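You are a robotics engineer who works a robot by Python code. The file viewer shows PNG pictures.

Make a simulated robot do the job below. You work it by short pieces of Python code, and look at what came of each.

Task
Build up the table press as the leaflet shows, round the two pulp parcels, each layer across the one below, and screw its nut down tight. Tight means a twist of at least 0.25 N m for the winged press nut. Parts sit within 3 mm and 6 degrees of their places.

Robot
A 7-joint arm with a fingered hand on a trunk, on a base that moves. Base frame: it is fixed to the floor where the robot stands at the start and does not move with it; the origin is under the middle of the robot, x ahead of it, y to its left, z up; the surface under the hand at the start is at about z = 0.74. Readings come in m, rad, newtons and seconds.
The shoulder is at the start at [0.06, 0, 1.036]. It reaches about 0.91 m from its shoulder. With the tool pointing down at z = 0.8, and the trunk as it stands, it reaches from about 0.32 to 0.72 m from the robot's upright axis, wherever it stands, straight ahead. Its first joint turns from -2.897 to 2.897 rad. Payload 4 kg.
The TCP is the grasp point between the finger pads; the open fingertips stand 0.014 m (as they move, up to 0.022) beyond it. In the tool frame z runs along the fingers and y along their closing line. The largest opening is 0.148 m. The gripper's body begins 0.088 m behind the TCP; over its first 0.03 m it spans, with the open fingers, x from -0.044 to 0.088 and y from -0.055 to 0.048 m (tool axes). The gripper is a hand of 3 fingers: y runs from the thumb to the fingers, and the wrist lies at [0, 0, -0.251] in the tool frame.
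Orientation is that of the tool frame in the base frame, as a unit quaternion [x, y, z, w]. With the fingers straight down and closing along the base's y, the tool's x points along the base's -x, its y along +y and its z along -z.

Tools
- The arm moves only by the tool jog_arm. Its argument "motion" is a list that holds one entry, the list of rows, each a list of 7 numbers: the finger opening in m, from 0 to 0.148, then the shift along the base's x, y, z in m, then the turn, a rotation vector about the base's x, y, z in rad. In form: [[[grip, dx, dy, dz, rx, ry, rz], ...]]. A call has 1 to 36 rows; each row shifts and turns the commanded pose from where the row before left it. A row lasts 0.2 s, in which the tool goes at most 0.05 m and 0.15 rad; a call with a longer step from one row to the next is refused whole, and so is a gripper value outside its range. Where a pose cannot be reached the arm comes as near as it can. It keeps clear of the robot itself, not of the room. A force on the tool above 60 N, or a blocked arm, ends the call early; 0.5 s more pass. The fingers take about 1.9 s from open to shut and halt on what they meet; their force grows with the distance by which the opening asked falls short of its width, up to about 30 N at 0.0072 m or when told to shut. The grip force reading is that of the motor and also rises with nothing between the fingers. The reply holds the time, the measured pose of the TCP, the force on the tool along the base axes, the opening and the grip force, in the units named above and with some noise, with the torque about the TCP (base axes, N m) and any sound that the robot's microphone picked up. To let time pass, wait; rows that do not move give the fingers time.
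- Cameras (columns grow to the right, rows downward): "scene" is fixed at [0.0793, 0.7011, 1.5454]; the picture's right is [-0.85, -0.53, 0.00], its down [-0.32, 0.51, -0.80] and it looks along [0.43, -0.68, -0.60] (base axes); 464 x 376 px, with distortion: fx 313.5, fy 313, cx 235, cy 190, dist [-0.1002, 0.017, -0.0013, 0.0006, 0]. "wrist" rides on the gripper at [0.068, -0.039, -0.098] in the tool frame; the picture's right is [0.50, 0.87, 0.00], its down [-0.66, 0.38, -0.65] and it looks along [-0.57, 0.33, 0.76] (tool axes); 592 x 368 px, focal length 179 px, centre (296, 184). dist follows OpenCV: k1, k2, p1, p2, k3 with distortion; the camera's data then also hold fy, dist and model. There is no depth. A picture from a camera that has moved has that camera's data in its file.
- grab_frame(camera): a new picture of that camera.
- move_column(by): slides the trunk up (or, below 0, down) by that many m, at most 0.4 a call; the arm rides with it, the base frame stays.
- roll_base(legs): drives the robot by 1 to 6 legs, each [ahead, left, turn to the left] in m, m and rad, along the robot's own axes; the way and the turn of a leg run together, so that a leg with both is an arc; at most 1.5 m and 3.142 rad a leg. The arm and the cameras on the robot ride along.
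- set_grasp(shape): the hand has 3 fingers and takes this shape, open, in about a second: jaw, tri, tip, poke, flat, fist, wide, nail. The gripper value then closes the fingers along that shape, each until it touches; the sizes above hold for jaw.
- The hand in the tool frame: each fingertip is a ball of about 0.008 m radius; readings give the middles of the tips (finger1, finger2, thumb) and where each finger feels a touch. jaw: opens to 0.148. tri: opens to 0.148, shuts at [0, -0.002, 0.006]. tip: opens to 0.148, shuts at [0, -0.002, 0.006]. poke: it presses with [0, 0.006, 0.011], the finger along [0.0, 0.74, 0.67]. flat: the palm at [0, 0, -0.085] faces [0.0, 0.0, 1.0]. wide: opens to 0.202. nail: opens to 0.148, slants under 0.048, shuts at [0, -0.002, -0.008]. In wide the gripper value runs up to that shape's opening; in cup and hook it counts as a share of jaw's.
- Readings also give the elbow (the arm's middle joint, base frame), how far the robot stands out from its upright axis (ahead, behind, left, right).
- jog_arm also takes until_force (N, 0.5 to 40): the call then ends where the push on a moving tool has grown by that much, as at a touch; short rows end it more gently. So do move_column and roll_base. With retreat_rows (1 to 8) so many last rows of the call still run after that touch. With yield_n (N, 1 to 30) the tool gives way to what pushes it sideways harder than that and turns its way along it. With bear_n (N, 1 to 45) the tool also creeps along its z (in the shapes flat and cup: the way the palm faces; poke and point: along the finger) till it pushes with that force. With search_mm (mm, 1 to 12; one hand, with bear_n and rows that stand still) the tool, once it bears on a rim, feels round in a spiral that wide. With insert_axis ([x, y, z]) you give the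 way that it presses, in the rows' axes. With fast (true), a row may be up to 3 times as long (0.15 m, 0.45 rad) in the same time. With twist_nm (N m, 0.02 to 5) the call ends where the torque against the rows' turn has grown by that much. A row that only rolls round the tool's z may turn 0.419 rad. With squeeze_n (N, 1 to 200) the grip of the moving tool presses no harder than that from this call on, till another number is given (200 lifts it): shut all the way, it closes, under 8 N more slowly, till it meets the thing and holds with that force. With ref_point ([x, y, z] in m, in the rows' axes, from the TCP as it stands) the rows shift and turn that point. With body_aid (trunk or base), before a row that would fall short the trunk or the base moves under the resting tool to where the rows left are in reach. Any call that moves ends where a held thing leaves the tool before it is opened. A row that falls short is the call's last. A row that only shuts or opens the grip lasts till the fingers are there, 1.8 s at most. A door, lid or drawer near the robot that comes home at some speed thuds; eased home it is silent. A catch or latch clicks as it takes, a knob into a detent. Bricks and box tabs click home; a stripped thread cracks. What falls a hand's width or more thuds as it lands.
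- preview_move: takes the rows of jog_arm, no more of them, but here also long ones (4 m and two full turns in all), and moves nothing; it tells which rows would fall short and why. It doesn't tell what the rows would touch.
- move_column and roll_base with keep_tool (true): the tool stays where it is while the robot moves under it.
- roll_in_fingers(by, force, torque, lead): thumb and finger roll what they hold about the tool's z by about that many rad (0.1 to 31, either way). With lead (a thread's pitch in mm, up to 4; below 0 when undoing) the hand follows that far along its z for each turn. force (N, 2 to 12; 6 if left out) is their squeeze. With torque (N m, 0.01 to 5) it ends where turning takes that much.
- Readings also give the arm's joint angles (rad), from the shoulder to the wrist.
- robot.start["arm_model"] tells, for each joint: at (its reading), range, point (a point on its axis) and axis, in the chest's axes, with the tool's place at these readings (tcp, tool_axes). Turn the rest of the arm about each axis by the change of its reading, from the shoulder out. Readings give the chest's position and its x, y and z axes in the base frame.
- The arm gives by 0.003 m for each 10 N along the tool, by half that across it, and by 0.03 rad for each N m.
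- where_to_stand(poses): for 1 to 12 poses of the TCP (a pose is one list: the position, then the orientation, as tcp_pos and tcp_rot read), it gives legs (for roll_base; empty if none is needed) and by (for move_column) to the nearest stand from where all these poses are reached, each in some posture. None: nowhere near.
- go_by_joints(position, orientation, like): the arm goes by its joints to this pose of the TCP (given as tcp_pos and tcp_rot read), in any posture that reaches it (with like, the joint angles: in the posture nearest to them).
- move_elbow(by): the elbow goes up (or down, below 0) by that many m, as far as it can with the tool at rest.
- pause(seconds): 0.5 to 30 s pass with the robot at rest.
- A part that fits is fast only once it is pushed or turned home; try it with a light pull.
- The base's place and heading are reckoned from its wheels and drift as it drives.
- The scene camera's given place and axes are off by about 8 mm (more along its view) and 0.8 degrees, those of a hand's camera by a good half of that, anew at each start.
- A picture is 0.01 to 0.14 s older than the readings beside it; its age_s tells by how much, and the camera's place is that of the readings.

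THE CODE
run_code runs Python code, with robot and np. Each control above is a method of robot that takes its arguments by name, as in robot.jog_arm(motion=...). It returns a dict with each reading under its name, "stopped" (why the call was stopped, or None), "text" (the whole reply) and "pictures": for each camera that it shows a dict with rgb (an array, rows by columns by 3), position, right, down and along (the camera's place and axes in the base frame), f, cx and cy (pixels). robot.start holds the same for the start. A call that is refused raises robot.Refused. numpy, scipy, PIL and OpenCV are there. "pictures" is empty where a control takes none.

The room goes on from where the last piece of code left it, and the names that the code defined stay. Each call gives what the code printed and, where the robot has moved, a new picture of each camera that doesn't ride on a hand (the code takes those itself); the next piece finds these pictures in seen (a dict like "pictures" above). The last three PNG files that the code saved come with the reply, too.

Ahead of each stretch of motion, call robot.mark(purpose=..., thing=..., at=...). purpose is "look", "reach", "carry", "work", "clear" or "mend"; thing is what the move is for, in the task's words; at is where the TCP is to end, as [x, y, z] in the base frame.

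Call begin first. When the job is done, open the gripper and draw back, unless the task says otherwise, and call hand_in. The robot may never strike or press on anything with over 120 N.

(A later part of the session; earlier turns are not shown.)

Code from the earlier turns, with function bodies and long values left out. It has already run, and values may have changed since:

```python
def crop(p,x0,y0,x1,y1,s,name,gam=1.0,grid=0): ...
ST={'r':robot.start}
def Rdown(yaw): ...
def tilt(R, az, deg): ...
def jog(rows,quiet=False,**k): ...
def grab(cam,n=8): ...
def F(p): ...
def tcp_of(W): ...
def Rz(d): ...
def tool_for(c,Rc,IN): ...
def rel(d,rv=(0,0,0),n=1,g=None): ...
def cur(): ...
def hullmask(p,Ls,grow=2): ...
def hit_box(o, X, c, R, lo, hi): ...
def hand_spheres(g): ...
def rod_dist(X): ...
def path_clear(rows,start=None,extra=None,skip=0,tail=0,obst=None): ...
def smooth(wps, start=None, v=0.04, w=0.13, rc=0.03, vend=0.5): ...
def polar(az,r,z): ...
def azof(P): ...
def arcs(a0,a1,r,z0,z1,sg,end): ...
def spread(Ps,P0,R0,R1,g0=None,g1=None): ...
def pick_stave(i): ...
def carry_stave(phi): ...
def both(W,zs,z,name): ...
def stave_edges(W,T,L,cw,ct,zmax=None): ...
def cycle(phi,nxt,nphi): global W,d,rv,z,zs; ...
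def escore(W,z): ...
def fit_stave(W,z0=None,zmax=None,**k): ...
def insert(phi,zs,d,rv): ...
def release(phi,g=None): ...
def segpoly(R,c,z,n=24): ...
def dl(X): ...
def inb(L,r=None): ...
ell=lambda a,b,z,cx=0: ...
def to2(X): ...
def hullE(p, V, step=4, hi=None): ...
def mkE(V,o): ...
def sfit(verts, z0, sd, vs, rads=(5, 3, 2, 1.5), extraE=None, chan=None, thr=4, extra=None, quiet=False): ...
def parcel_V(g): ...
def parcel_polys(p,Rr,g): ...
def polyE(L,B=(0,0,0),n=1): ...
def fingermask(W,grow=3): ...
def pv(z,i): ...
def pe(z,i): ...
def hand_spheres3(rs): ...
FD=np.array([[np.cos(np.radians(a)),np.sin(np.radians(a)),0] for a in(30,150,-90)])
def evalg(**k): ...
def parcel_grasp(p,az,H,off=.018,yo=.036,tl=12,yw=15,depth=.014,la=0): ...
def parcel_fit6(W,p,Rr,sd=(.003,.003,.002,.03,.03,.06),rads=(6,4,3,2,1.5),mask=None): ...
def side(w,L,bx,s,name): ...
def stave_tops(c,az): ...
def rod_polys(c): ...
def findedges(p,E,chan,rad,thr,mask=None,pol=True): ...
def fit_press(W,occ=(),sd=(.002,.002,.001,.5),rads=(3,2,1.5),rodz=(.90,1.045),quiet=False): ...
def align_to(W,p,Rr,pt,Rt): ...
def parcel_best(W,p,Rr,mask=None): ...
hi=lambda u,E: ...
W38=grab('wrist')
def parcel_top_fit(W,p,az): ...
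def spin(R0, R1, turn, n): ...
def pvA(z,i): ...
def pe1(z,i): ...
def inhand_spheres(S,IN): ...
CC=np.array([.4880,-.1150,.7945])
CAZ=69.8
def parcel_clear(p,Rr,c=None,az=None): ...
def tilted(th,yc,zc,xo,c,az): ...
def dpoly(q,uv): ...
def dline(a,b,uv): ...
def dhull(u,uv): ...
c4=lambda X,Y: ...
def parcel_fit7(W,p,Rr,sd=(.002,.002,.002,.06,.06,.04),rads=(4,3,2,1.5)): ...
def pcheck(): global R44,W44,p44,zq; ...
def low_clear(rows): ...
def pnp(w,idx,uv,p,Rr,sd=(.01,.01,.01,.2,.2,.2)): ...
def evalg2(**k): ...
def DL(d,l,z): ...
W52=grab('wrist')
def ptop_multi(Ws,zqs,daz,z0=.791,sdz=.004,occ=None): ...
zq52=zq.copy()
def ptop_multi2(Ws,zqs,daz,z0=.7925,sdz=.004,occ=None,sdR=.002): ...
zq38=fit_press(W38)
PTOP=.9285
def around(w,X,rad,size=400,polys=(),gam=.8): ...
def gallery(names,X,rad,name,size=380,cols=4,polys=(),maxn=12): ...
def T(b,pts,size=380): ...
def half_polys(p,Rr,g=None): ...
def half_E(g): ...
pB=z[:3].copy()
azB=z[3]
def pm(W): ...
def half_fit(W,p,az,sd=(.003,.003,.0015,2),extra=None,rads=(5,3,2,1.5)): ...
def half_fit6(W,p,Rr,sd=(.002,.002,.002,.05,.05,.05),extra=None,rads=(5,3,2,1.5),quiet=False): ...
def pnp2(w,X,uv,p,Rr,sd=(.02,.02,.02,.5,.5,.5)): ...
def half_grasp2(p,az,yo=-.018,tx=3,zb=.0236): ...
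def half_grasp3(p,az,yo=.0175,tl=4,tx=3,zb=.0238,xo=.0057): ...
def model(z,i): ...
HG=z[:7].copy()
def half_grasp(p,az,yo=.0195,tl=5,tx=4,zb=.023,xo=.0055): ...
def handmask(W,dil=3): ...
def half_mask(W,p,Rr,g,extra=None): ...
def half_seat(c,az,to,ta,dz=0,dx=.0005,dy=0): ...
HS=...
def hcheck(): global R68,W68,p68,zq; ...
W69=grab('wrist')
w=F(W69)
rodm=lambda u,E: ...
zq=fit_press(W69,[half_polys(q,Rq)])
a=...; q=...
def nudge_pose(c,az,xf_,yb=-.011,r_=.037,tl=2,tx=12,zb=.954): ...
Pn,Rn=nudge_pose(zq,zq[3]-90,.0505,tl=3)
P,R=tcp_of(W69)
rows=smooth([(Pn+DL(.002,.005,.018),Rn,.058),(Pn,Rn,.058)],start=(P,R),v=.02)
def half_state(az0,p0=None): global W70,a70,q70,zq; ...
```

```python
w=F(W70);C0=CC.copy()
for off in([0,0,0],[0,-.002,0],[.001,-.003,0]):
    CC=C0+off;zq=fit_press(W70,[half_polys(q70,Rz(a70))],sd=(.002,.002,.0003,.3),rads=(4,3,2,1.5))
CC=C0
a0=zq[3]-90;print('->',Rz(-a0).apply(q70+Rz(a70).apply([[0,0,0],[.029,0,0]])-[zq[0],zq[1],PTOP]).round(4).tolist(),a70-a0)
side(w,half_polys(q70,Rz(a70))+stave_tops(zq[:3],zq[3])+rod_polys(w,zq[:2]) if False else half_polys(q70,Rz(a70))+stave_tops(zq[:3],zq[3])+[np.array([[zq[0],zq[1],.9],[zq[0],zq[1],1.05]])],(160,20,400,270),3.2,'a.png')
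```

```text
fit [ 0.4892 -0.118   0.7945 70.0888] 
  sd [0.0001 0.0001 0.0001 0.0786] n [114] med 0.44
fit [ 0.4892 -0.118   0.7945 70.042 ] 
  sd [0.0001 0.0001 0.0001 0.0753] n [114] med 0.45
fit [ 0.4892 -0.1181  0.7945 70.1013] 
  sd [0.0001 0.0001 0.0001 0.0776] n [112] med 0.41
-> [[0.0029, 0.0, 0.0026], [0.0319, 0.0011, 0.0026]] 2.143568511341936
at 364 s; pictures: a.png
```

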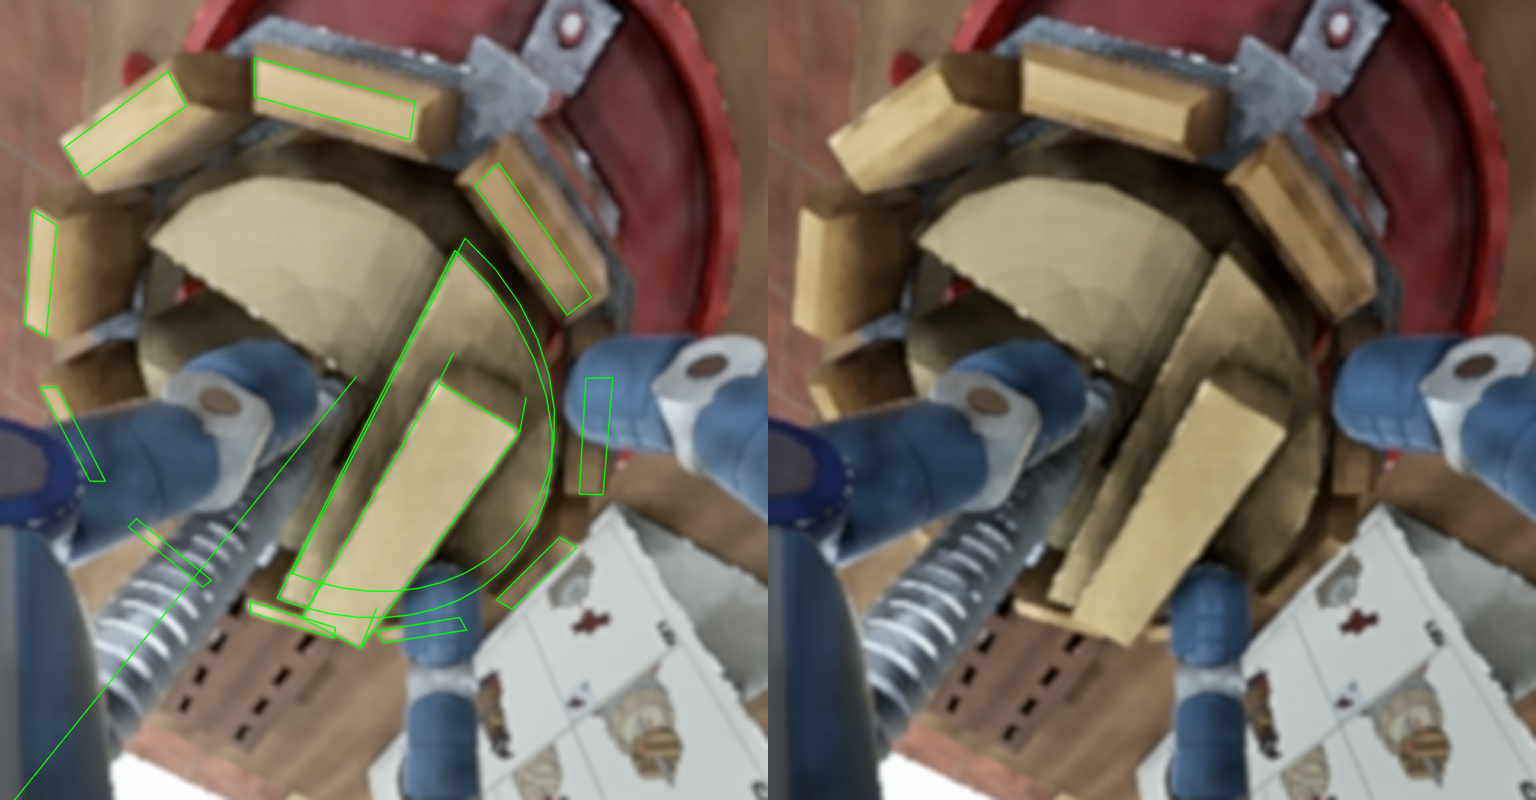

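```python
_fp=fit_press
def fit_press(W,occ=(),sd=(.002,.002,.0004,.3),rads=(4,3,2,1.5),**k): return _fp(W,occ,sd=sd,rads=rads,**k)
r=jog(rel(DL(-.001,0,.002))+rel(DL(-.005,0,0),n=3))
half_state(-19.5,q70+DL(-.003,0,0))
```

```text
t 365.1 P [ 0.5205 -0.1045  0.9627] F [-0.9, -0.4, 1.2] M [0.0, -0.01, 0.01] gap 0.0576 gf 0.0 stop None
    joints allow a turn about the tool's z of: [4.538, -2.793]
fit [  0.4894  -0.1169   0.9303 -20.0416] 
  sd [0.0001 0.0002 0.0004 0.184 ] n [54] med 0.23
fit [ 0.489  -0.1167  0.7946 70.113 ] 
  sd [0.0001 0.0001 0.0001 0.0673] n [99] med 0.27
-> [[0.0004, 0.0, 0.0018], [0.0294, -0.0001, 0.0018]] -0.15462906503644902
tips [[0.0405, 0.0537, 0.0214], [0.043, -0.01, 0.0241], [-0.0129, 0.0213, 0.0337]]
at 365 s; pictures: scene, a.png
```

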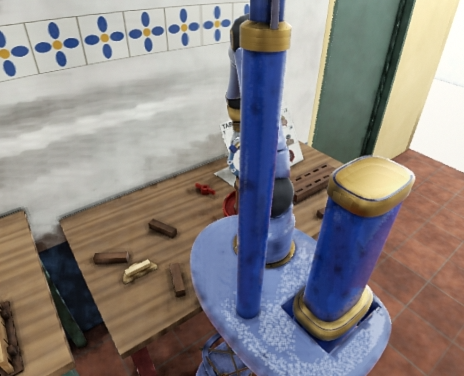

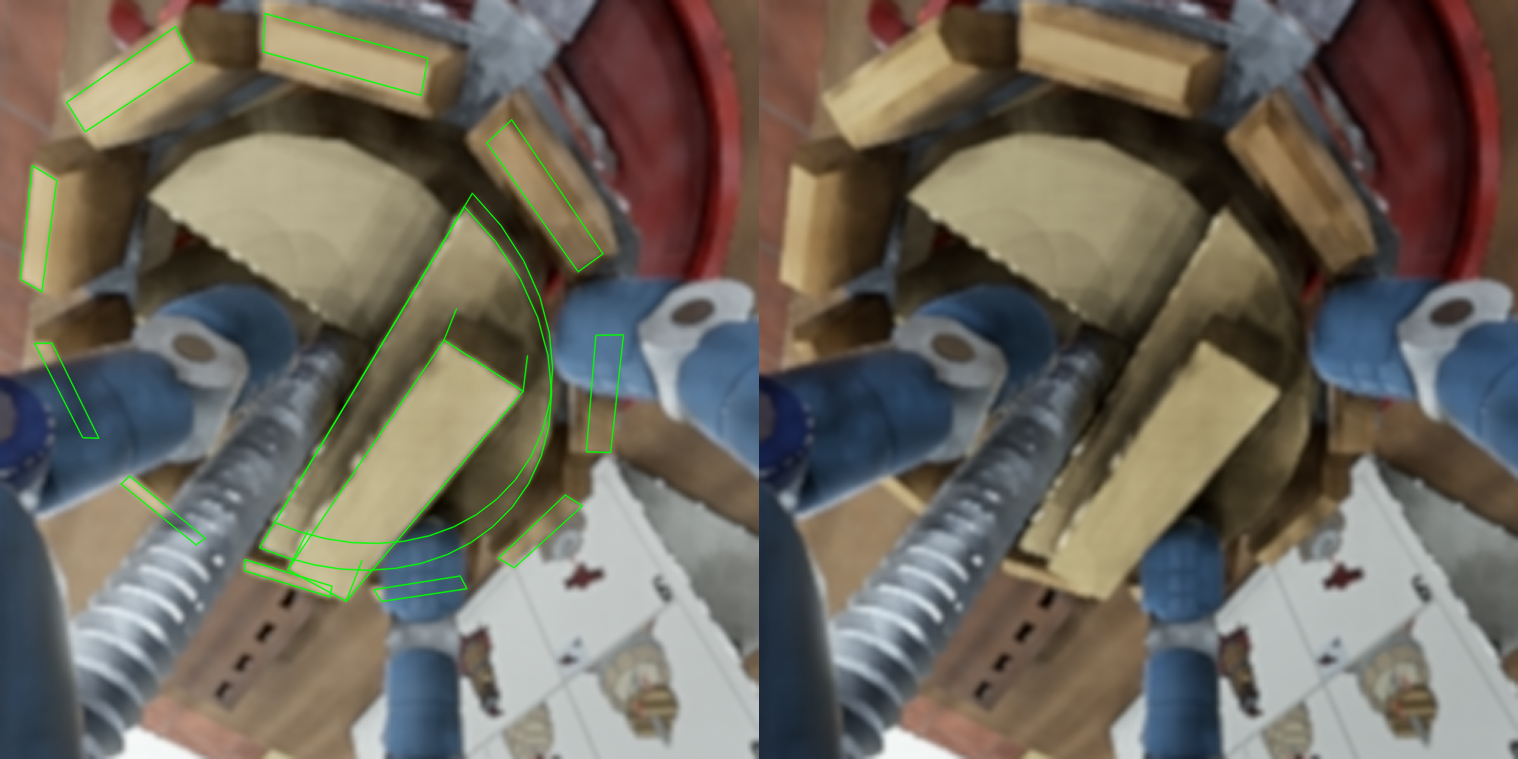

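```python
PTOP=.9303
P,R=cur();Pg,Rg=half_grasp(pB,azB)
r1=rel(DL(.003,.001,.003))+rel(DL(.002,.005,.02))
P1=P+np.array(r1)[:,1:4].sum(0)
r2=smooth([(P1+DL(.005,.05,.02),R,.052),(DL(.56,.30,.96),Rg,.044),(Pg+DL(0,-.02,.06),Rg,.044),(Pg+[0,0,.024],Rg,.044)],start=(P1,R),v=.042)
print(path_clear(r1+r2).min(),len(r2));print(robot.preview_move(motion=[r1+r2])['text'])
robot.mark(purpose='reach',thing='half plate',at=list(map(float,Pg)))
r=jog(r1+r2)
W71=grab('wrist');w=F(W71);pB1,azB1=half_fit(W71,pB,azB,sd=(.004,.004,.001,3),rads=(6,4,3,2,1.5))
side(w,half_polys(pB1,Rz(azB1)),(190,30,410,250),3.5,'a.png')
```

```text
0.0048772128024754825 15
every row is in reach
fingertips at the last pose, as now bent (base frame): [[0.713, 0.358, 0.784], [0.691, 0.298, 0.789], [0.651, 0.348, 0.79]]
t 369.0 P [0.6854 0.3353 0.793 ] F [0.6, 0.3, 0.1] M [0.04, 0.01, 0.03] gap 0.0449 gf 0.0 stop None
    joints allow a turn about the tool's z of: [3.142, -4.712]
fit [  0.6467   0.3263   0.7431 -21.2322] 
  sd [0.0001 0.0002 0.0003 0.1735] n [64] med 0.23
at 369 s; pictures: scene, a.png
```

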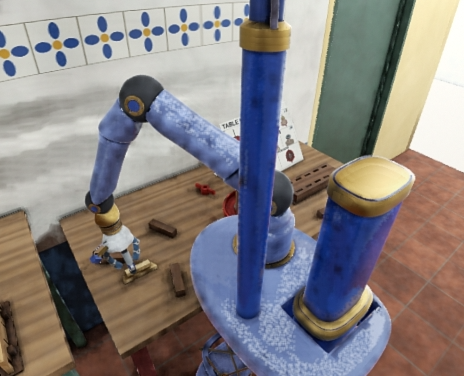

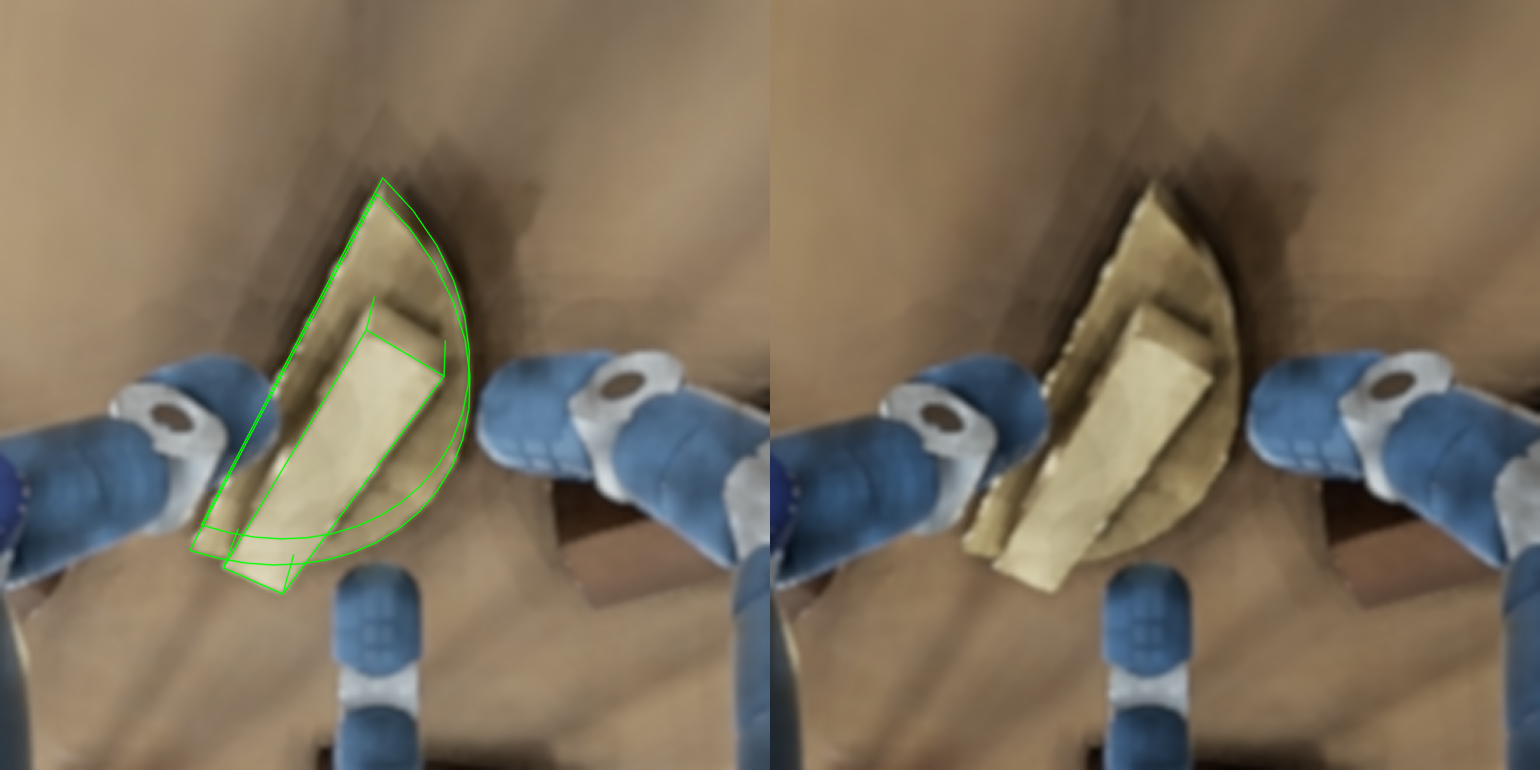

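```python
HK=dict(yo=.019,tl=5,tx=5.5,zb=.0242)
Pg,Rg=half_grasp(pB1,azB1,**HK);P,R=tcp_of(W71);d=Pg-P;rv=(Rg*R.inv()).as_rotvec();print(d,rv)
r=jog(rel(d*[1,1,.3],rv,1)+rel(d*[0,0,.45],n=1)+rel(d*[0,0,.25],n=1))
W72=grab('wrist');w=F(W72);P,R=tcp_of(W72);pB2,azB2=half_fit(W72,pB1,azB1,sd=(.002,.002,.002,2),rads=(4,3,2,1.5))
Pg,Rg=half_grasp(pB2,azB2,**HK);d=Pg-P;print(d,(Rg*R.inv()).as_rotvec())
for t in r['fingertips']: print(Rz(-azB2).apply(P+R.apply(t)-pB2))
if np.abs(d).max()<.003 and not r['stopped']:
    r=jog(rel(d,g=.038)+rel([0,0,0],n=4,g=0),squeeze_n=14);print(r['fingertips'])
    W73=grab('wrist');w=F(W73);P,R=tcp_of(W73);q,a=half_fit(W73,pB2,azB2,sd=(.002,.002,.0007,2),rads=(4,3,2,1.5));HIN=(R.inv().apply(q-P),R.inv()*Rz(a))
    for t in r['fingertips']: print(Rz(-a).apply(P+R.apply(t)-q))
    side(w,half_polys(q,Rz(a)),(190,30,410,250),3.5,'a.png')
```

```text
[-0.002  -0.003  -0.0227] [0.0114 0.0229 0.0026]
t 370.1 P [0.6835 0.3322 0.7703] F [-0.5, 0.6, 0.6] M [-0.03, 0.0, -0.01] gap 0.0449 gf 0.2 stop None
    joints allow a turn about the tool's z of: [3.142, -4.712]
fit [  0.6465   0.3266   0.7429 -21.3243] 
  sd [0.0001 0.0002 0.0003 0.1721] n [51] med 0.23
[-0.0001  0.0006  0.001 ] [0.0006 0.0073 0.001 ]
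[0.0476 0.0442 0.0183]
[ 0.0473 -0.0077  0.0226]
[0.0025 0.0188 0.0239]
t 372.2 P [0.6836 0.3315 0.7726] F [0.1, -0.1, 1.3] M [0.02, -0.01, 0.01] gap 0.0211 gf 12.3 stop None
    mean force: [0.09, -0.08, 0.54]
    touch: [-, [-0.0075, 0.0002, 0.0084], [0.0002, -0.0168, 0.0068]]
    joints allow a turn about the tool's z of: [3.142, -4.712]
[[0.0203, 0.0111, 0.0067], [-0.0069, 0.0062, 0.0077], [-0.0001, -0.025, 0.0067]]
fit [  0.6453   0.3274   0.743  -24.5041] 
  sd [0.0002 0.0003 0.0003 0.3905] n [25] med 0.32
[0.0415 0.0412 0.0194]
[0.0382 0.0138 0.0212]
[0.0068 0.019  0.0245]
at 372 s; pictures: scene, a.png
```

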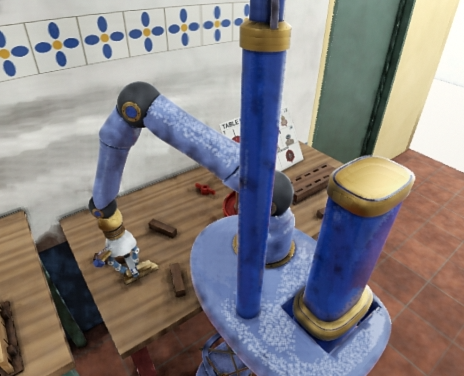

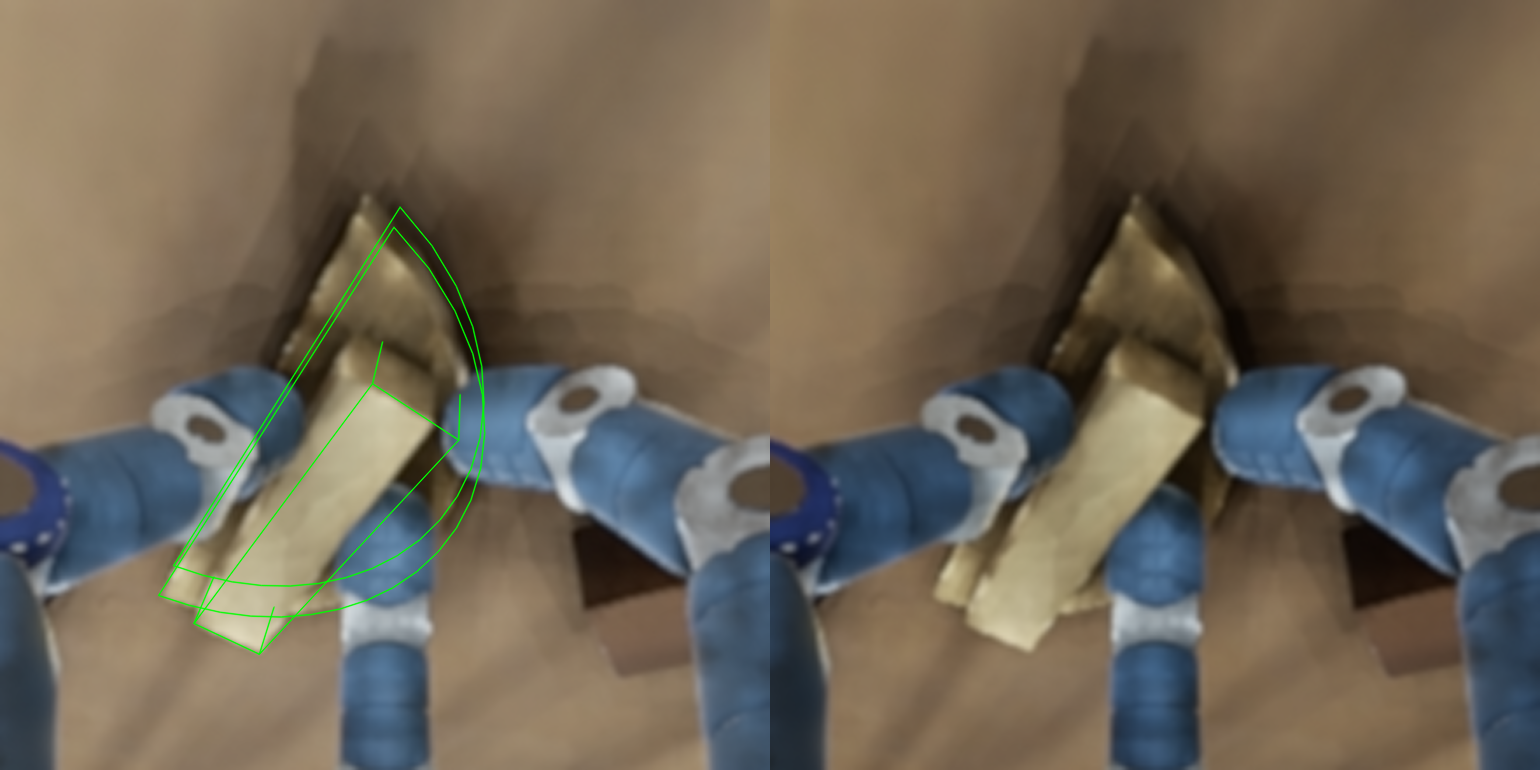

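```python
q,a=half_fit(W73,pB2+Rz(azB2).apply([-.004,0,0]),azB2+1,sd=(.002,.002,.0007,2),rads=(4,3,2,1.5))
for t in r['fingertips']: print(Rz(-a).apply(P+R.apply(t)-q))
side(w,half_polys(q,Rz(a)),(190,30,410,250),3.5,'a.png')
HK=dict(yo=.018,tl=4,tx=4,zb=.0252)
Pg,Rg=half_grasp(q,a,**HK);print(Pg-P,np.degrees((Rg*R.inv()).as_rotvec()))
```

```text
fit [  0.642    0.3265   0.7424 -21.1013] 
  sd [0.0001 0.0002 0.0003 0.1648] n [40] med 0.15
[0.0466 0.0408 0.0201]
[0.0417 0.0136 0.0218]
[0.0107 0.0206 0.0251]
[-0.0042 -0.0014  0.0002] [ 0.4292 -1.4612  0.1976]
at 372 s; pictures: a.png
```

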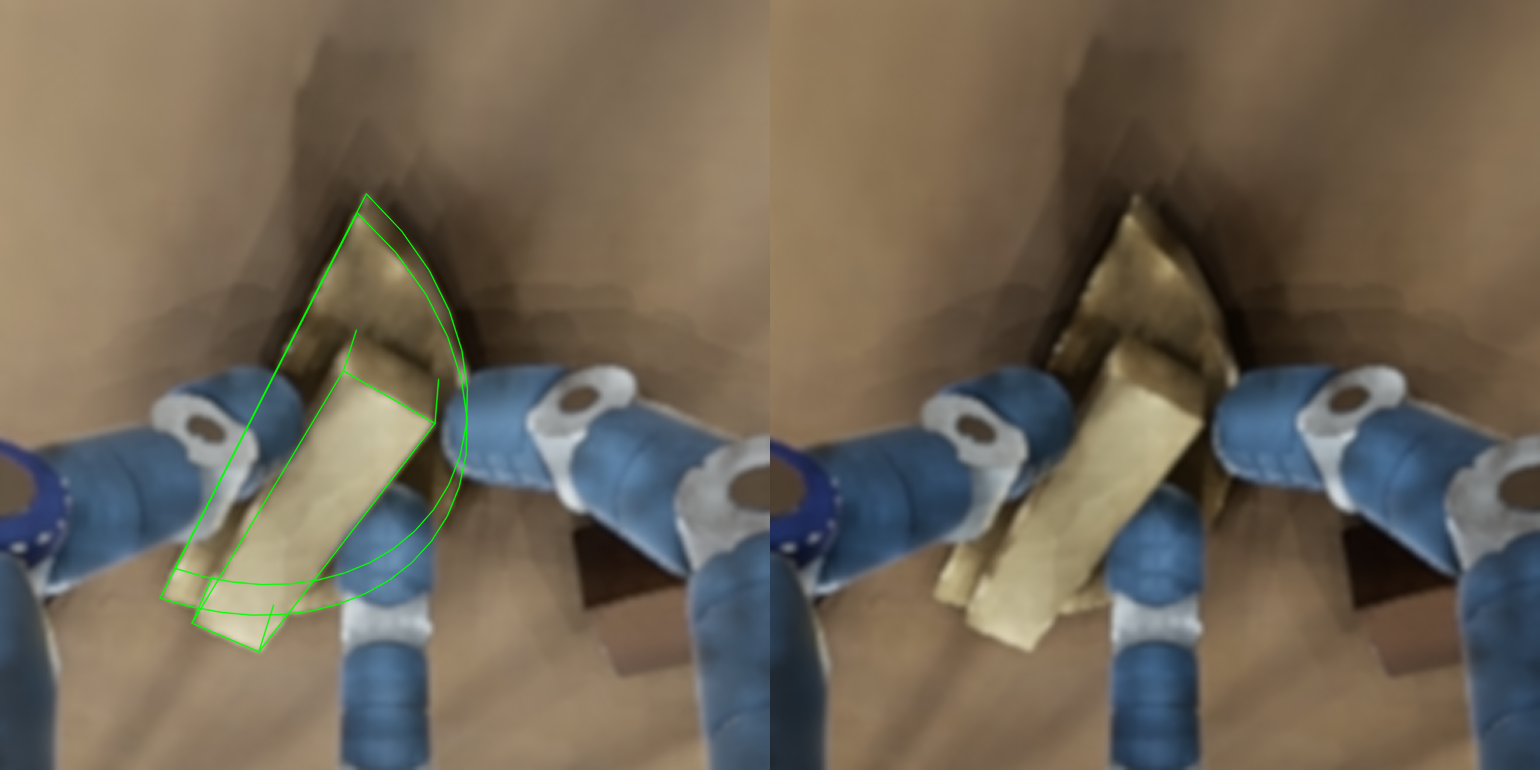

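```python
r=jog(rel([0,0,0],n=3,g=0),squeeze_n=16);print(r['fingertips'])
```

```text
t 372.9 P [0.6835 0.3317 0.7723] F [-0.4, -0.6, 0.5] M [0.0, 0.03, -0.01] gap 0.0204 gf 16.0 stop None
    mean force: [-0.09, -0.18, 0.19]
    touch: [-, [0.0002, 0.0046, 0.005], [0.0008, -0.0171, 0.0044]]
    joints allow a turn about the tool's z of: [3.142, -4.712]
[[0.0101, 0.0063, 0.0022], [-0.0015, 0.0075, 0.004], [0.0001, -0.0219, 0.0044]]
at 373 s; pictures: scene
```

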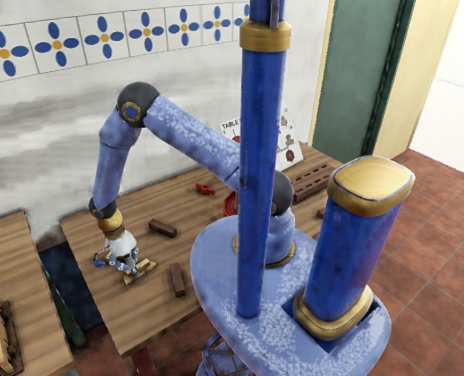

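```python
W74=grab('wrist');w=F(W74);P,R=tcp_of(W74);p74,R74=half_fit6(W74,q+Rz(a).apply([.002,0,0]),Rz(a),rads=(6,4,3,2,1.5),sd=(.003,.003,.002,.03,.03,.06))
for t in r['fingertips']: print(R74.inv().apply(P+R.apply(t)-p74))
side(w,half_polys(p74,R74),(190,30,410,250),3.5,'a.png')
```

```text
fit [ 0.675   0.3377  0.7638  0.0135 -0.0276  0.058 ] 
  sd [0.0001 0.0003 0.0006 0.0077 0.0151 0.0041] n [28] med 0.53
half [0.6438 0.3272 0.7428] [  1.2557  -1.235  -17.7925]
[0.0429 0.0279 0.0235]
[0.0432 0.0161 0.0229]
[0.0141 0.0196 0.0256]
at 373 s; pictures: a.png
```

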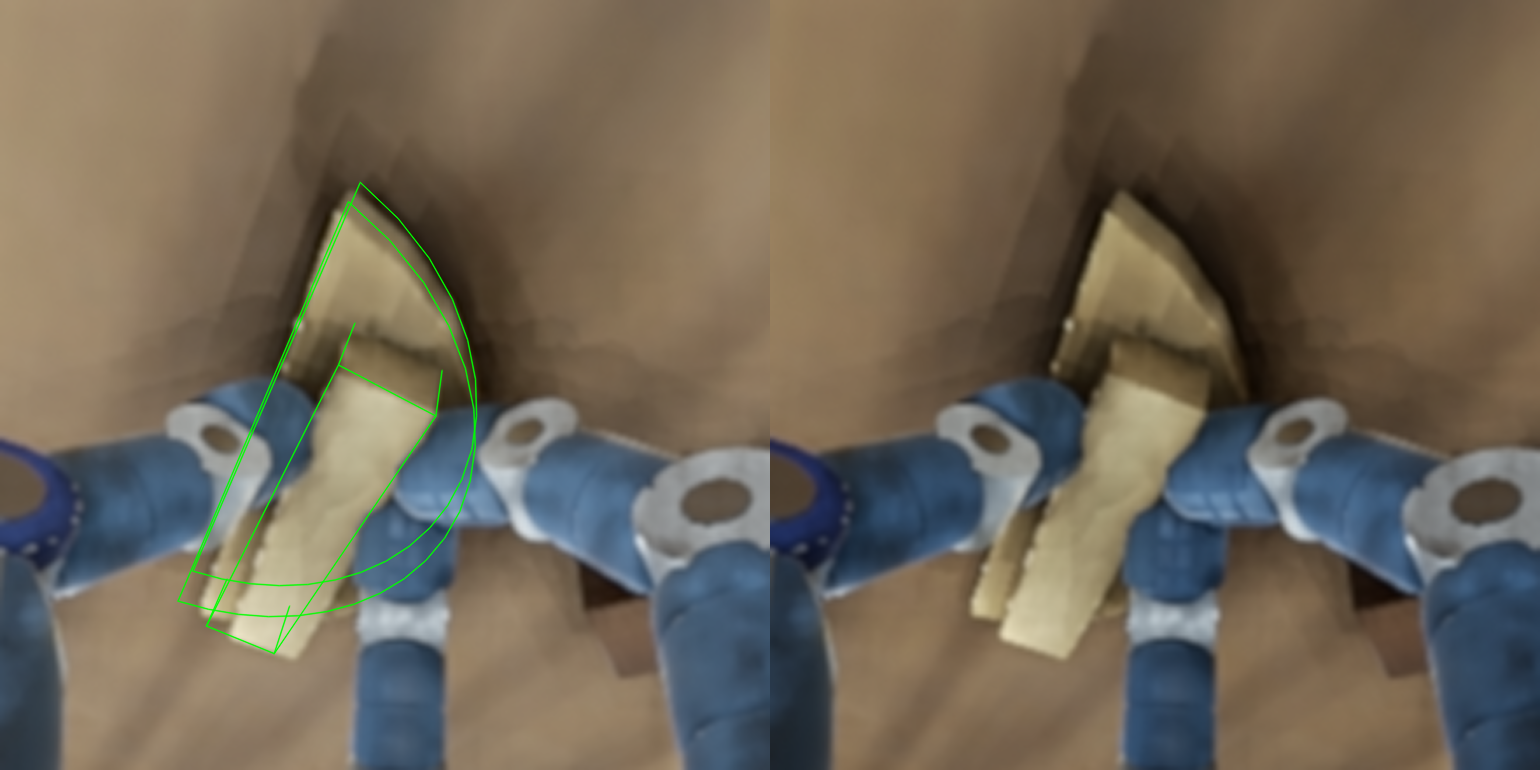

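```python
R_,c_,t_,xc,wc,Lc,hc=HG;yc=np.sqrt(R_**2-c_**2)
HX=np.array([[xc-wc/2,Lc/2,hc],[xc+wc/2,Lc/2,hc],[xc-wc/2,-Lc/2,hc],[xc+wc/2,-Lc/2,hc],[c_,yc,t_],[c_,yc,0],[c_,-yc,t_]])
uv=np.array([(338,374),(436,410),(230,638),(296,660),(337,211),(351,188),(200,613)])/3.5+[190,30]-.35
q,Rq=pnp2(w,HX,uv,p74,R74);print(q,Rq.as_euler('xyz',degrees=True))
p74,R74=half_fit6(W74,q,Rq,rads=(2,1.5),sd=(.002,.002,.002,.02,.02,.03));HIN=(R.inv().apply(p74-P),R.inv()*R74)
robot.mark(purpose='carry',thing='half plate',at=[.448,-.122,.96])
r=jog(rel([0,0,.004])+rel([0,0,.008]));print(r['fingertips'])
W75=grab('wrist');w=F(W75);P,R=tcp_of(W75);p75,R75=half_fit6(W75,P+R.apply(HIN[0]),R*HIN[1],rads=(4,3,2,1.5),sd=(.002,.002,.002,.03,.03,.03))
for t in r['fingertips']: print(R75.inv().apply(P+R.apply(t)-p75))
side(w,half_polys(p75,R75),(190,30,410,250),3.5,'a.png')
```

```text
[-0.  -1.   0.5  1.1 -0.3 -0.5  0.3 -0.   0.1 -0.3 -0.6  0.5  0.1  0.2]
[0.6458 0.3237 0.7426] [  0.9706  -0.4857 -13.6522]
fit [ 0.6762  0.337   0.7638  0.0056  0.0138 -0.0008] 
  sd [0.0001 0.0003 0.0004 0.005  0.0102 0.0036] n [39] med 0.12
half [0.6452 0.3244 0.7436] [  1.0943   0.3584 -13.6994]
t 373.8 P [0.6831 0.3321 0.784 ] F [-0.5, -0.2, 0.3] M [-0.03, 0.0, -0.01] gap 0.0205 gf 15.9 stop None
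    touch: [-, [0.0003, 0.0044, 0.0051], [0.0022, -0.0178, 0.0055]]
    joints allow a turn about the tool's z of: [3.142, -4.712]
[[0.0101, 0.0063, 0.0022], [-0.0015, 0.0075, 0.004], [0.0001, -0.0219, 0.0044]]
fit [ 0.6772  0.3358  0.7766  0.0053 -0.0158 -0.0064] 
  sd [0.0001 0.0003 0.0005 0.0051 0.0113 0.0035] n [39] med 0.18
half [0.6464 0.3235 0.7558] [  1.5658  -0.4911 -14.0653]
[0.0422 0.0275 0.0239]
[0.0418 0.0158 0.0233]
[0.013  0.0211 0.0256]
at 374 s; pictures: scene, a.png
```

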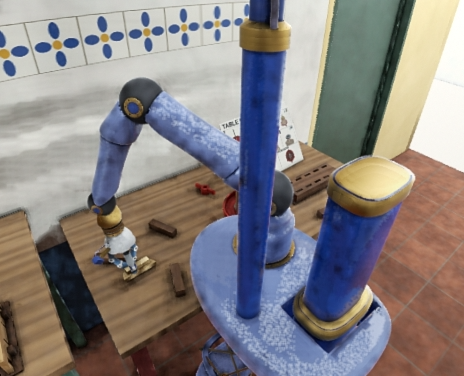

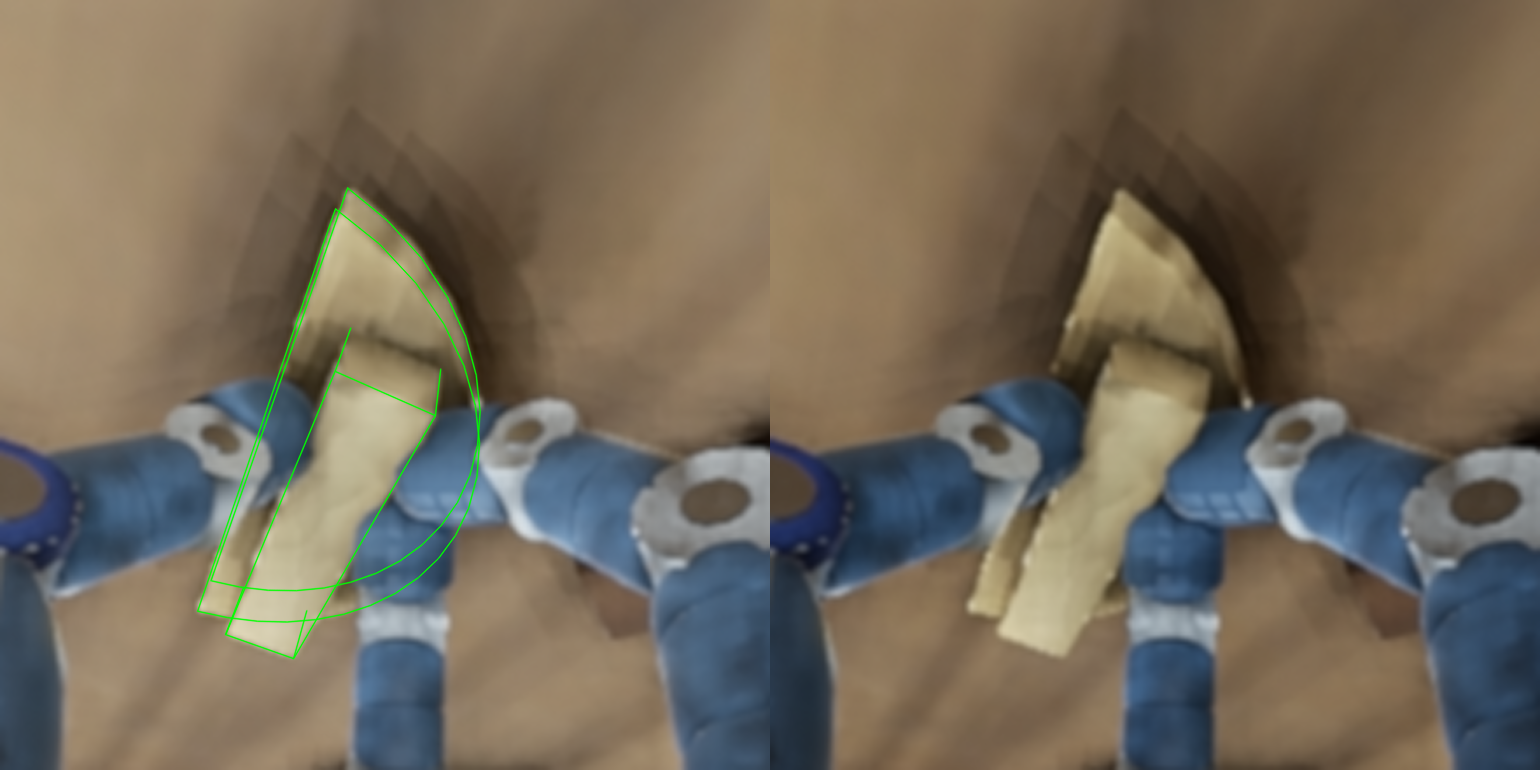

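```python
HIN=(R.inv().apply(p75-P),R.inv()*R75);ex=inhand_spheres(HS,HIN)
for to,ta in[(0,0),(1,1),(2,1),(3,1),(2,2)]:
    p,Rr=half_seat(CC,CAZ+90,to,ta,dx=-.0003);Pw,Rw=tool_for(p,Rr,HIN);o=[]
    for rs in([.011,.011,.022],[.02,.02,.03]):
        S=hand_spheres3(np.array(rs));d=rod_dist(Pw+Rw.apply(S[:,:3]))-S[:,3];o+=[d[:27].min()]
    print(to,ta,np.round(o,4),round(d[27:].min(),4))
p,Rr=half_seat(CC,CAZ+90,2,1,dx=-.0003);Pseat,Rw=tool_for(p,Rr,HIN);P,R=cur()
a0=R75.as_euler('xyz',degrees=True)[2];tot=(CAZ-270)-a0
def Rmid(f): return Rz(tot*f)*R if f<1 else Rw
wps=[(P+DL(.005,-.02,.07),Rmid(.08),None),(DL(.53,.36,1.02),Rmid(.42),None),(DL(.50,.18,1.105),Rmid(.72),None),(Pseat+DL(-.015,.0,.14),Rw,None),(Pseat+DL(-.018,-.009,.11),Rw,None),(Pseat+DL(-.007,-.003,.024),Rw,None)]
rows=smooth(wps,v=.035,w=.14);print(len(rows),path_clear([[.022]+r_[1:] for r_ in rows],extra=ex).round(3))
print(robot.preview_move(motion=[rows])['text'])
```

```text
0 0 [0.0072 0.0059] 0.0035
1 1 [0.008  0.0064] 0.0065
2 1 [0.0083 0.0065] 0.0079
3 1 [0.0085 0.0066] 0.0096
2 2 [0.0089 0.0069] 0.0095
29 [0.397 0.395 0.392 0.389 0.385 0.381 0.374 0.366 0.359 0.352 0.343 0.333 0.323 0.313 0.303 0.294 0.285 0.276 0.268 0.26  0.251 0.244 0.234 0.225
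 0.215 0.205 0.195 0.181 0.167 0.154 0.142 0.131 0.122 0.113 0.106 0.1   0.09  0.08  0.069 0.06  0.049 0.04  0.033 0.027 0.025 0.025 0.025 0.026
 0.028 0.029 0.02  0.018 0.016 0.014 0.012 0.01  0.009 0.008]
every row is in reach
fingertips at the last pose, as now bent (base frame): [[0.43, -0.127, 0.978], [0.435, -0.117, 0.978], [0.46, -0.131, 0.98]]
at 374 s; pictures: scene
```

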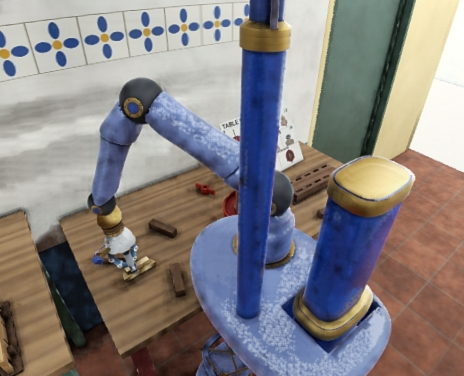

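```python
robot.mark(purpose='carry',thing='half plate',at=list(map(float,Pseat)))
r=jog(rows)
hcheck()
```

```text
t 380.1 P [ 0.4382 -0.1207  0.9826] F [0.2, -0.1, -0.2] M [-0.02, 0.0, 0.0] gap 0.0194 gf 16.1 stop None
    touch: [-, [-0.0015, 0.0032, 0.0041], [-0.0005, -0.0168, 0.0048]]
    joints allow a turn about the tool's z of: [1.745, -5.061]
fit [ 0.4472 -0.1258  0.9742 -0.0237  0.0205  0.0117] 
  sd [0.0002 0.0003 0.0005 0.0085 0.0165 0.0035] n [24] med 0.18
half [ 0.4798 -0.1164  0.9546] [  0.6354   1.492  160.4678]
vs. HIN [-0.0002  0.     -0.0006] [-1.3551  1.175   0.6685]
fit [ 0.4895 -0.1153  0.7926 69.8699] 
  sd [0.0001 0.0001 0.0001 0.0817] n [108] med 0.4
at 380 s; pictures: scene, a.png
```

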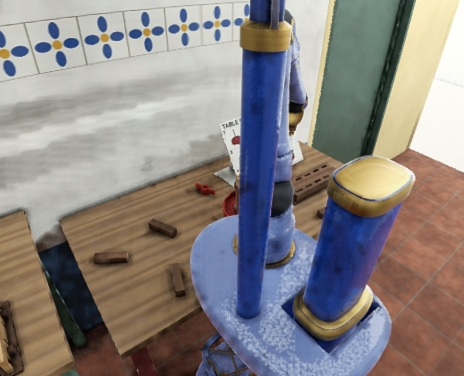

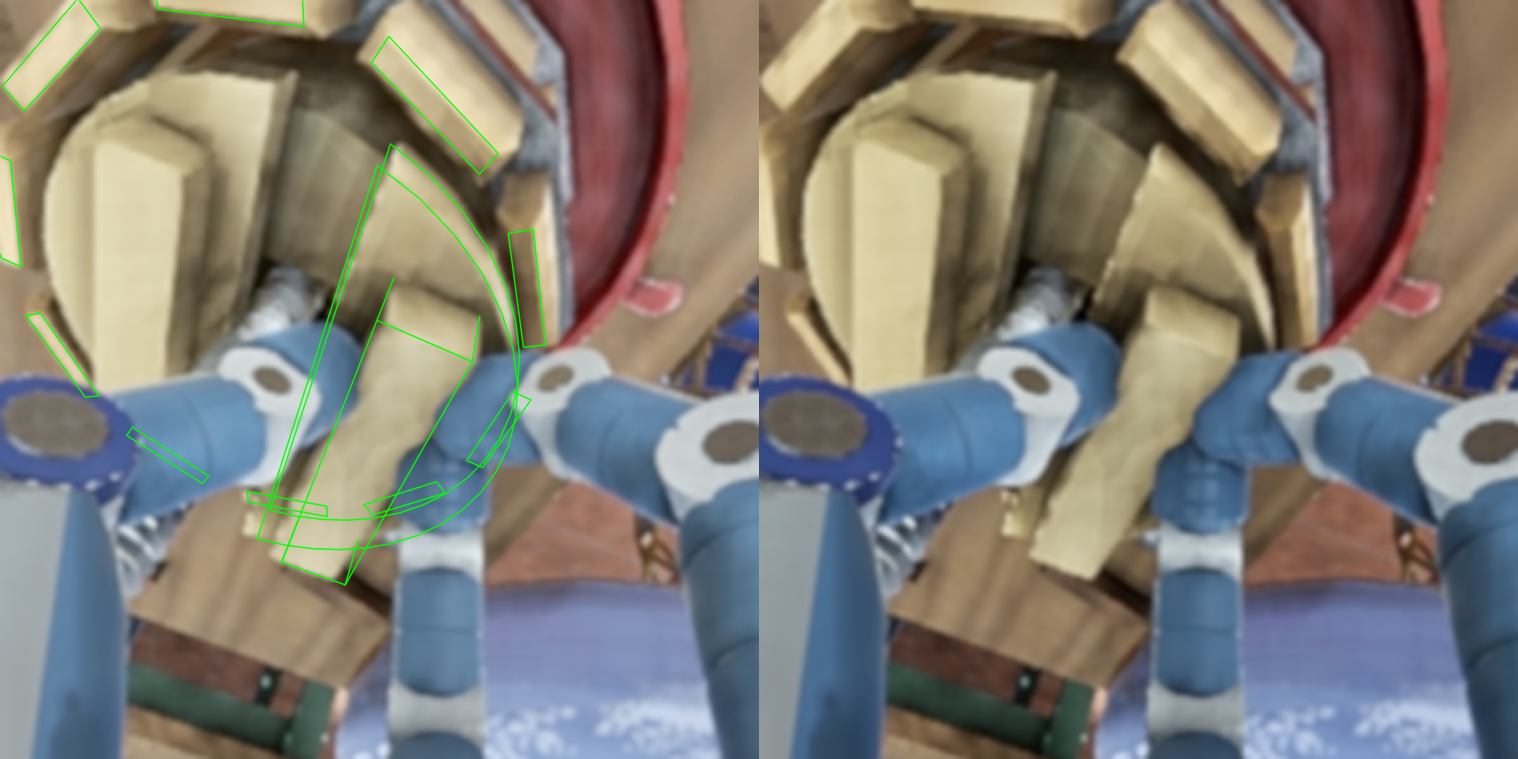

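```python
w=F(W68)
uv=np.array([(388,320),(477,362),(270,557),(335,580),(389,165),(399,143),(243,532)])/3.3+[170,40]-.35
q,Rq=pnp2(w,HX,uv,p68,R68);print(q,Rq.as_euler('xyz',degrees=True))
rodm=lambda u,E:~hit_box(w['position'],E[:,:3],CC,Rz(0),[-.009,-.009,0],[.009,.009,.258])
p68,R68=half_fit6(W68,q,Rq,rads=(2,1.5),sd=(.001,.001,.001,.015,.015,.02),extra=rodm)
hs=hullmask(w,[half_polys(p68,R68)],2)
qa,aa=half_fit(W68,np.array([zq[0],zq[1],PTOP-.001]),CAZ-90,sd=(.002,.002,.002,2),extra=lambda u,E:rodm(u,E)&~hs[0].contains_points(u),rads=(4,3,2,1.5))
zq=fit_press(W68,[half_polys(p68,R68),half_polys(qa,Rz(aa))])
print(Rz(90-zq[3]).apply(qa-[zq[0],zq[1],PTOP+zq[2]-.7945]),aa+90-zq[3])
side(w,half_polys(p68,R68)+half_polys(qa,Rz(aa))+stave_tops(zq[:3],zq[3]),(170,40,400,270),3.3,'a.png')
```

```text
[-0.5 -0.2  0.4  0.2  0.3 -0.1 -0.1 -0.2  0.1  0.   0.   0.1 -0.2  0.3]
[ 0.4811 -0.1179  0.9547] [ -0.0775   3.7061 157.2682]
fit [ 0.4479 -0.1249  0.9728  0.0028 -0.002  -0.0005] 
  sd [0.0001 0.0002 0.0004 0.0057 0.0083 0.0025] n [34] med 0.1
half [ 0.4818 -0.1173  0.9547] [ -0.2668   3.749  157.2261]
fit [  0.4897  -0.1154   0.9293 -20.0424] 
  sd [0.0003 0.0002 0.0005 0.2468] n [53] med 0.15
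fit [ 0.4895 -0.1153  0.7926 69.9151] 
  sd [0.0001 0.0001 0.0001 0.0861] n [104] med 0.36
[ 0.0003 -0.      0.0009] 0.04256819287019198
at 380 s; pictures: a.png
```

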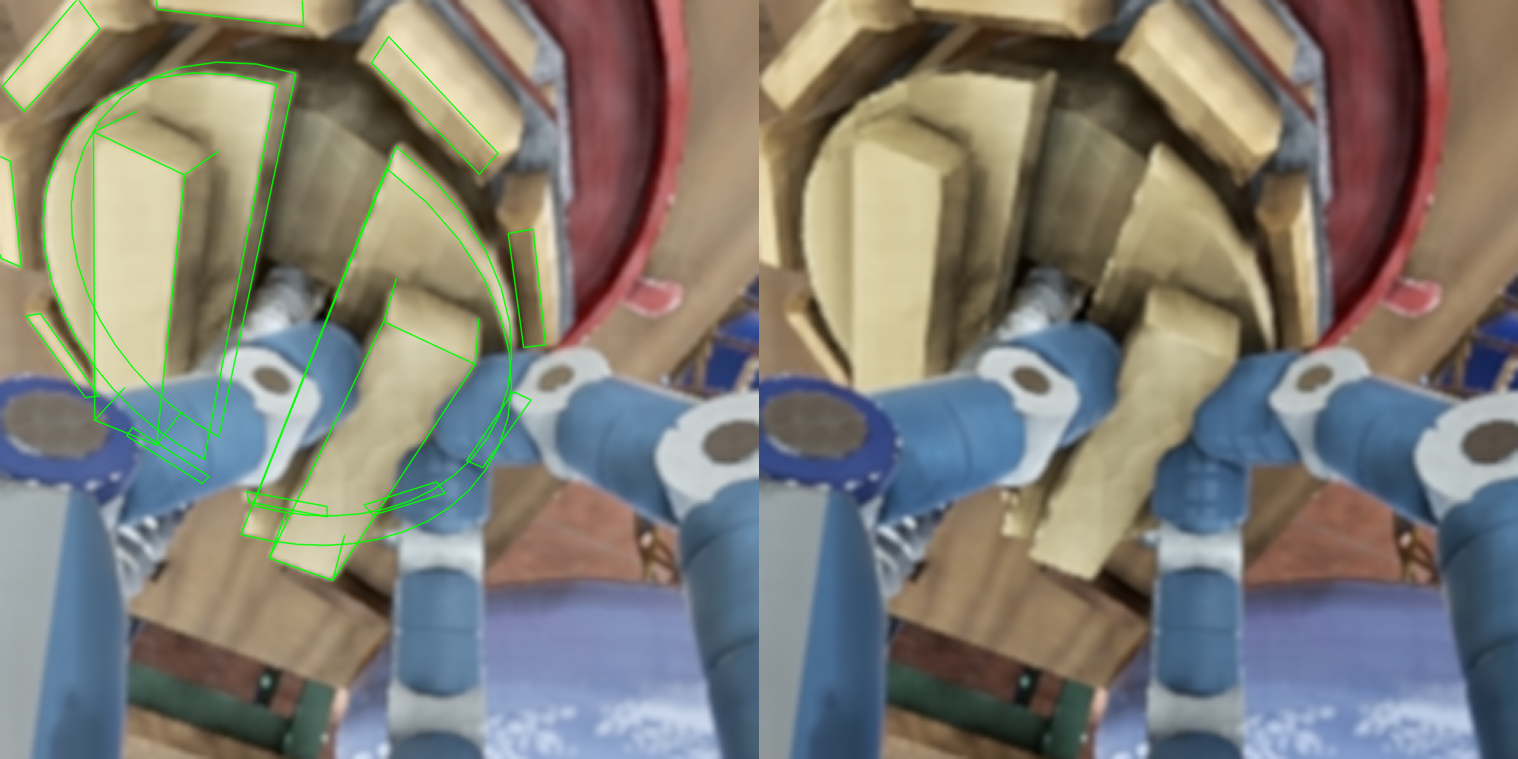

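```python
P,R=tcp_of(W68);HIN=(R.inv().apply(p68-P),R.inv()*R68);dz0=zq[2]-.7945
for to,ta in[(1,0),(2,0),(2.5,.5),(3,1)]:
    p,Rr=half_seat(CC,CAZ+90,to,ta,dx=-.0003);Pw,Rw=tool_for(p,Rr,HIN);S=hand_spheres3(np.array([.02,.02,.03]));d=rod_dist(Pw+Rw.apply(S[:,:3]))-S[:,3];print(to,ta,d[:27].min(),d[27:].min())
pt,Rt=half_seat(zq,zq[3]+90,2.2,.3,dz=.016+dz0,dx=-.0002)
d,rv=align_to(W68,p68,R68,pt,Rt);print(d,rv)
r=jog(rel(d*[1,1,.5],rv,1)+rel(d*[0,0,.5])+rel([0,0,-.01],n=1))
if not r['stopped']: r=jog(rel([0,0,-.008],n=4),until_force=3)
hcheck();print(Rz(-90-zq[3]).apply(p68+R68.apply([[c_,.057,0],[c_,-.057,0],[R_,0,0],[0,0,0]])-[zq[0],zq[1],PTOP+zq[2]-.7945]))
```

```text
1 0 0.006393772847427927 0.005773695823736651
2 0 0.00650264824672518 0.007216857997249519
2.5 0.5 0.006773580307368502 0.008641398118636366
3 1 0.007045592235479797 0.010086910490837306
[ 0.0088 -0.0002 -0.0072] [0.0104 0.025  0.047 ]
t 381.3 P [ 0.4481 -0.1205  0.9652] F [0.1, 0.5, -0.9] M [-0.03, 0.03, -0.01] gap 0.0194 gf 16.4 stop None
    touch: [-, [-0.001, 0.0026, 0.0046], [-0.0001, -0.0171, 0.005]]
    joints allow a turn about the tool's z of: [1.745, -5.236]
t 382.8 P [ 0.4478 -0.1203  0.9593] F [-0.8, 0.2, 0.6] M [0.01, 0.01, 0.02] gap 0.0194 gf 16.0 stop stopped in row 4: the force on the tool changed by as much as was asked; the commanded pose now lies on the row's line, as far along as the tool got
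    touch: [-, [-0.0008, 0.0033, 0.0058], [-0.0001, -0.0182, 0.005]]
    joints allow a turn about the tool's z of: [1.745, -5.236]
    stopped in row 4: the force on the tool changed by as much as was asked; the commanded pose now lies on the row's line, as far along as the tool got
fit [ 0.4559 -0.1251  0.9524 -0.0039  0.0034 -0.0096] 
  sd [0.0001 0.0003 0.0006 0.0067 0.008  0.0033] n [34] med 0.21
half [ 0.489  -0.1163  0.9335] [  0.195    2.3086 159.2357]
vs. HIN [-0.0005 -0.0017  0.002 ] [-0.2255  0.197  -0.5506]
fit [ 0.4887 -0.1147  0.7938 69.9139] 
  sd [0.0001 0.0001 0.0001 0.0773] n [97] med 0.39
[[ 0.0085  0.0584  0.0037]
 [ 0.0071 -0.0556  0.0033]
 [ 0.057   0.0008  0.0015]
 [-0.0009  0.0015  0.0039]]
at 383 s; pictures: scene, a.png
```

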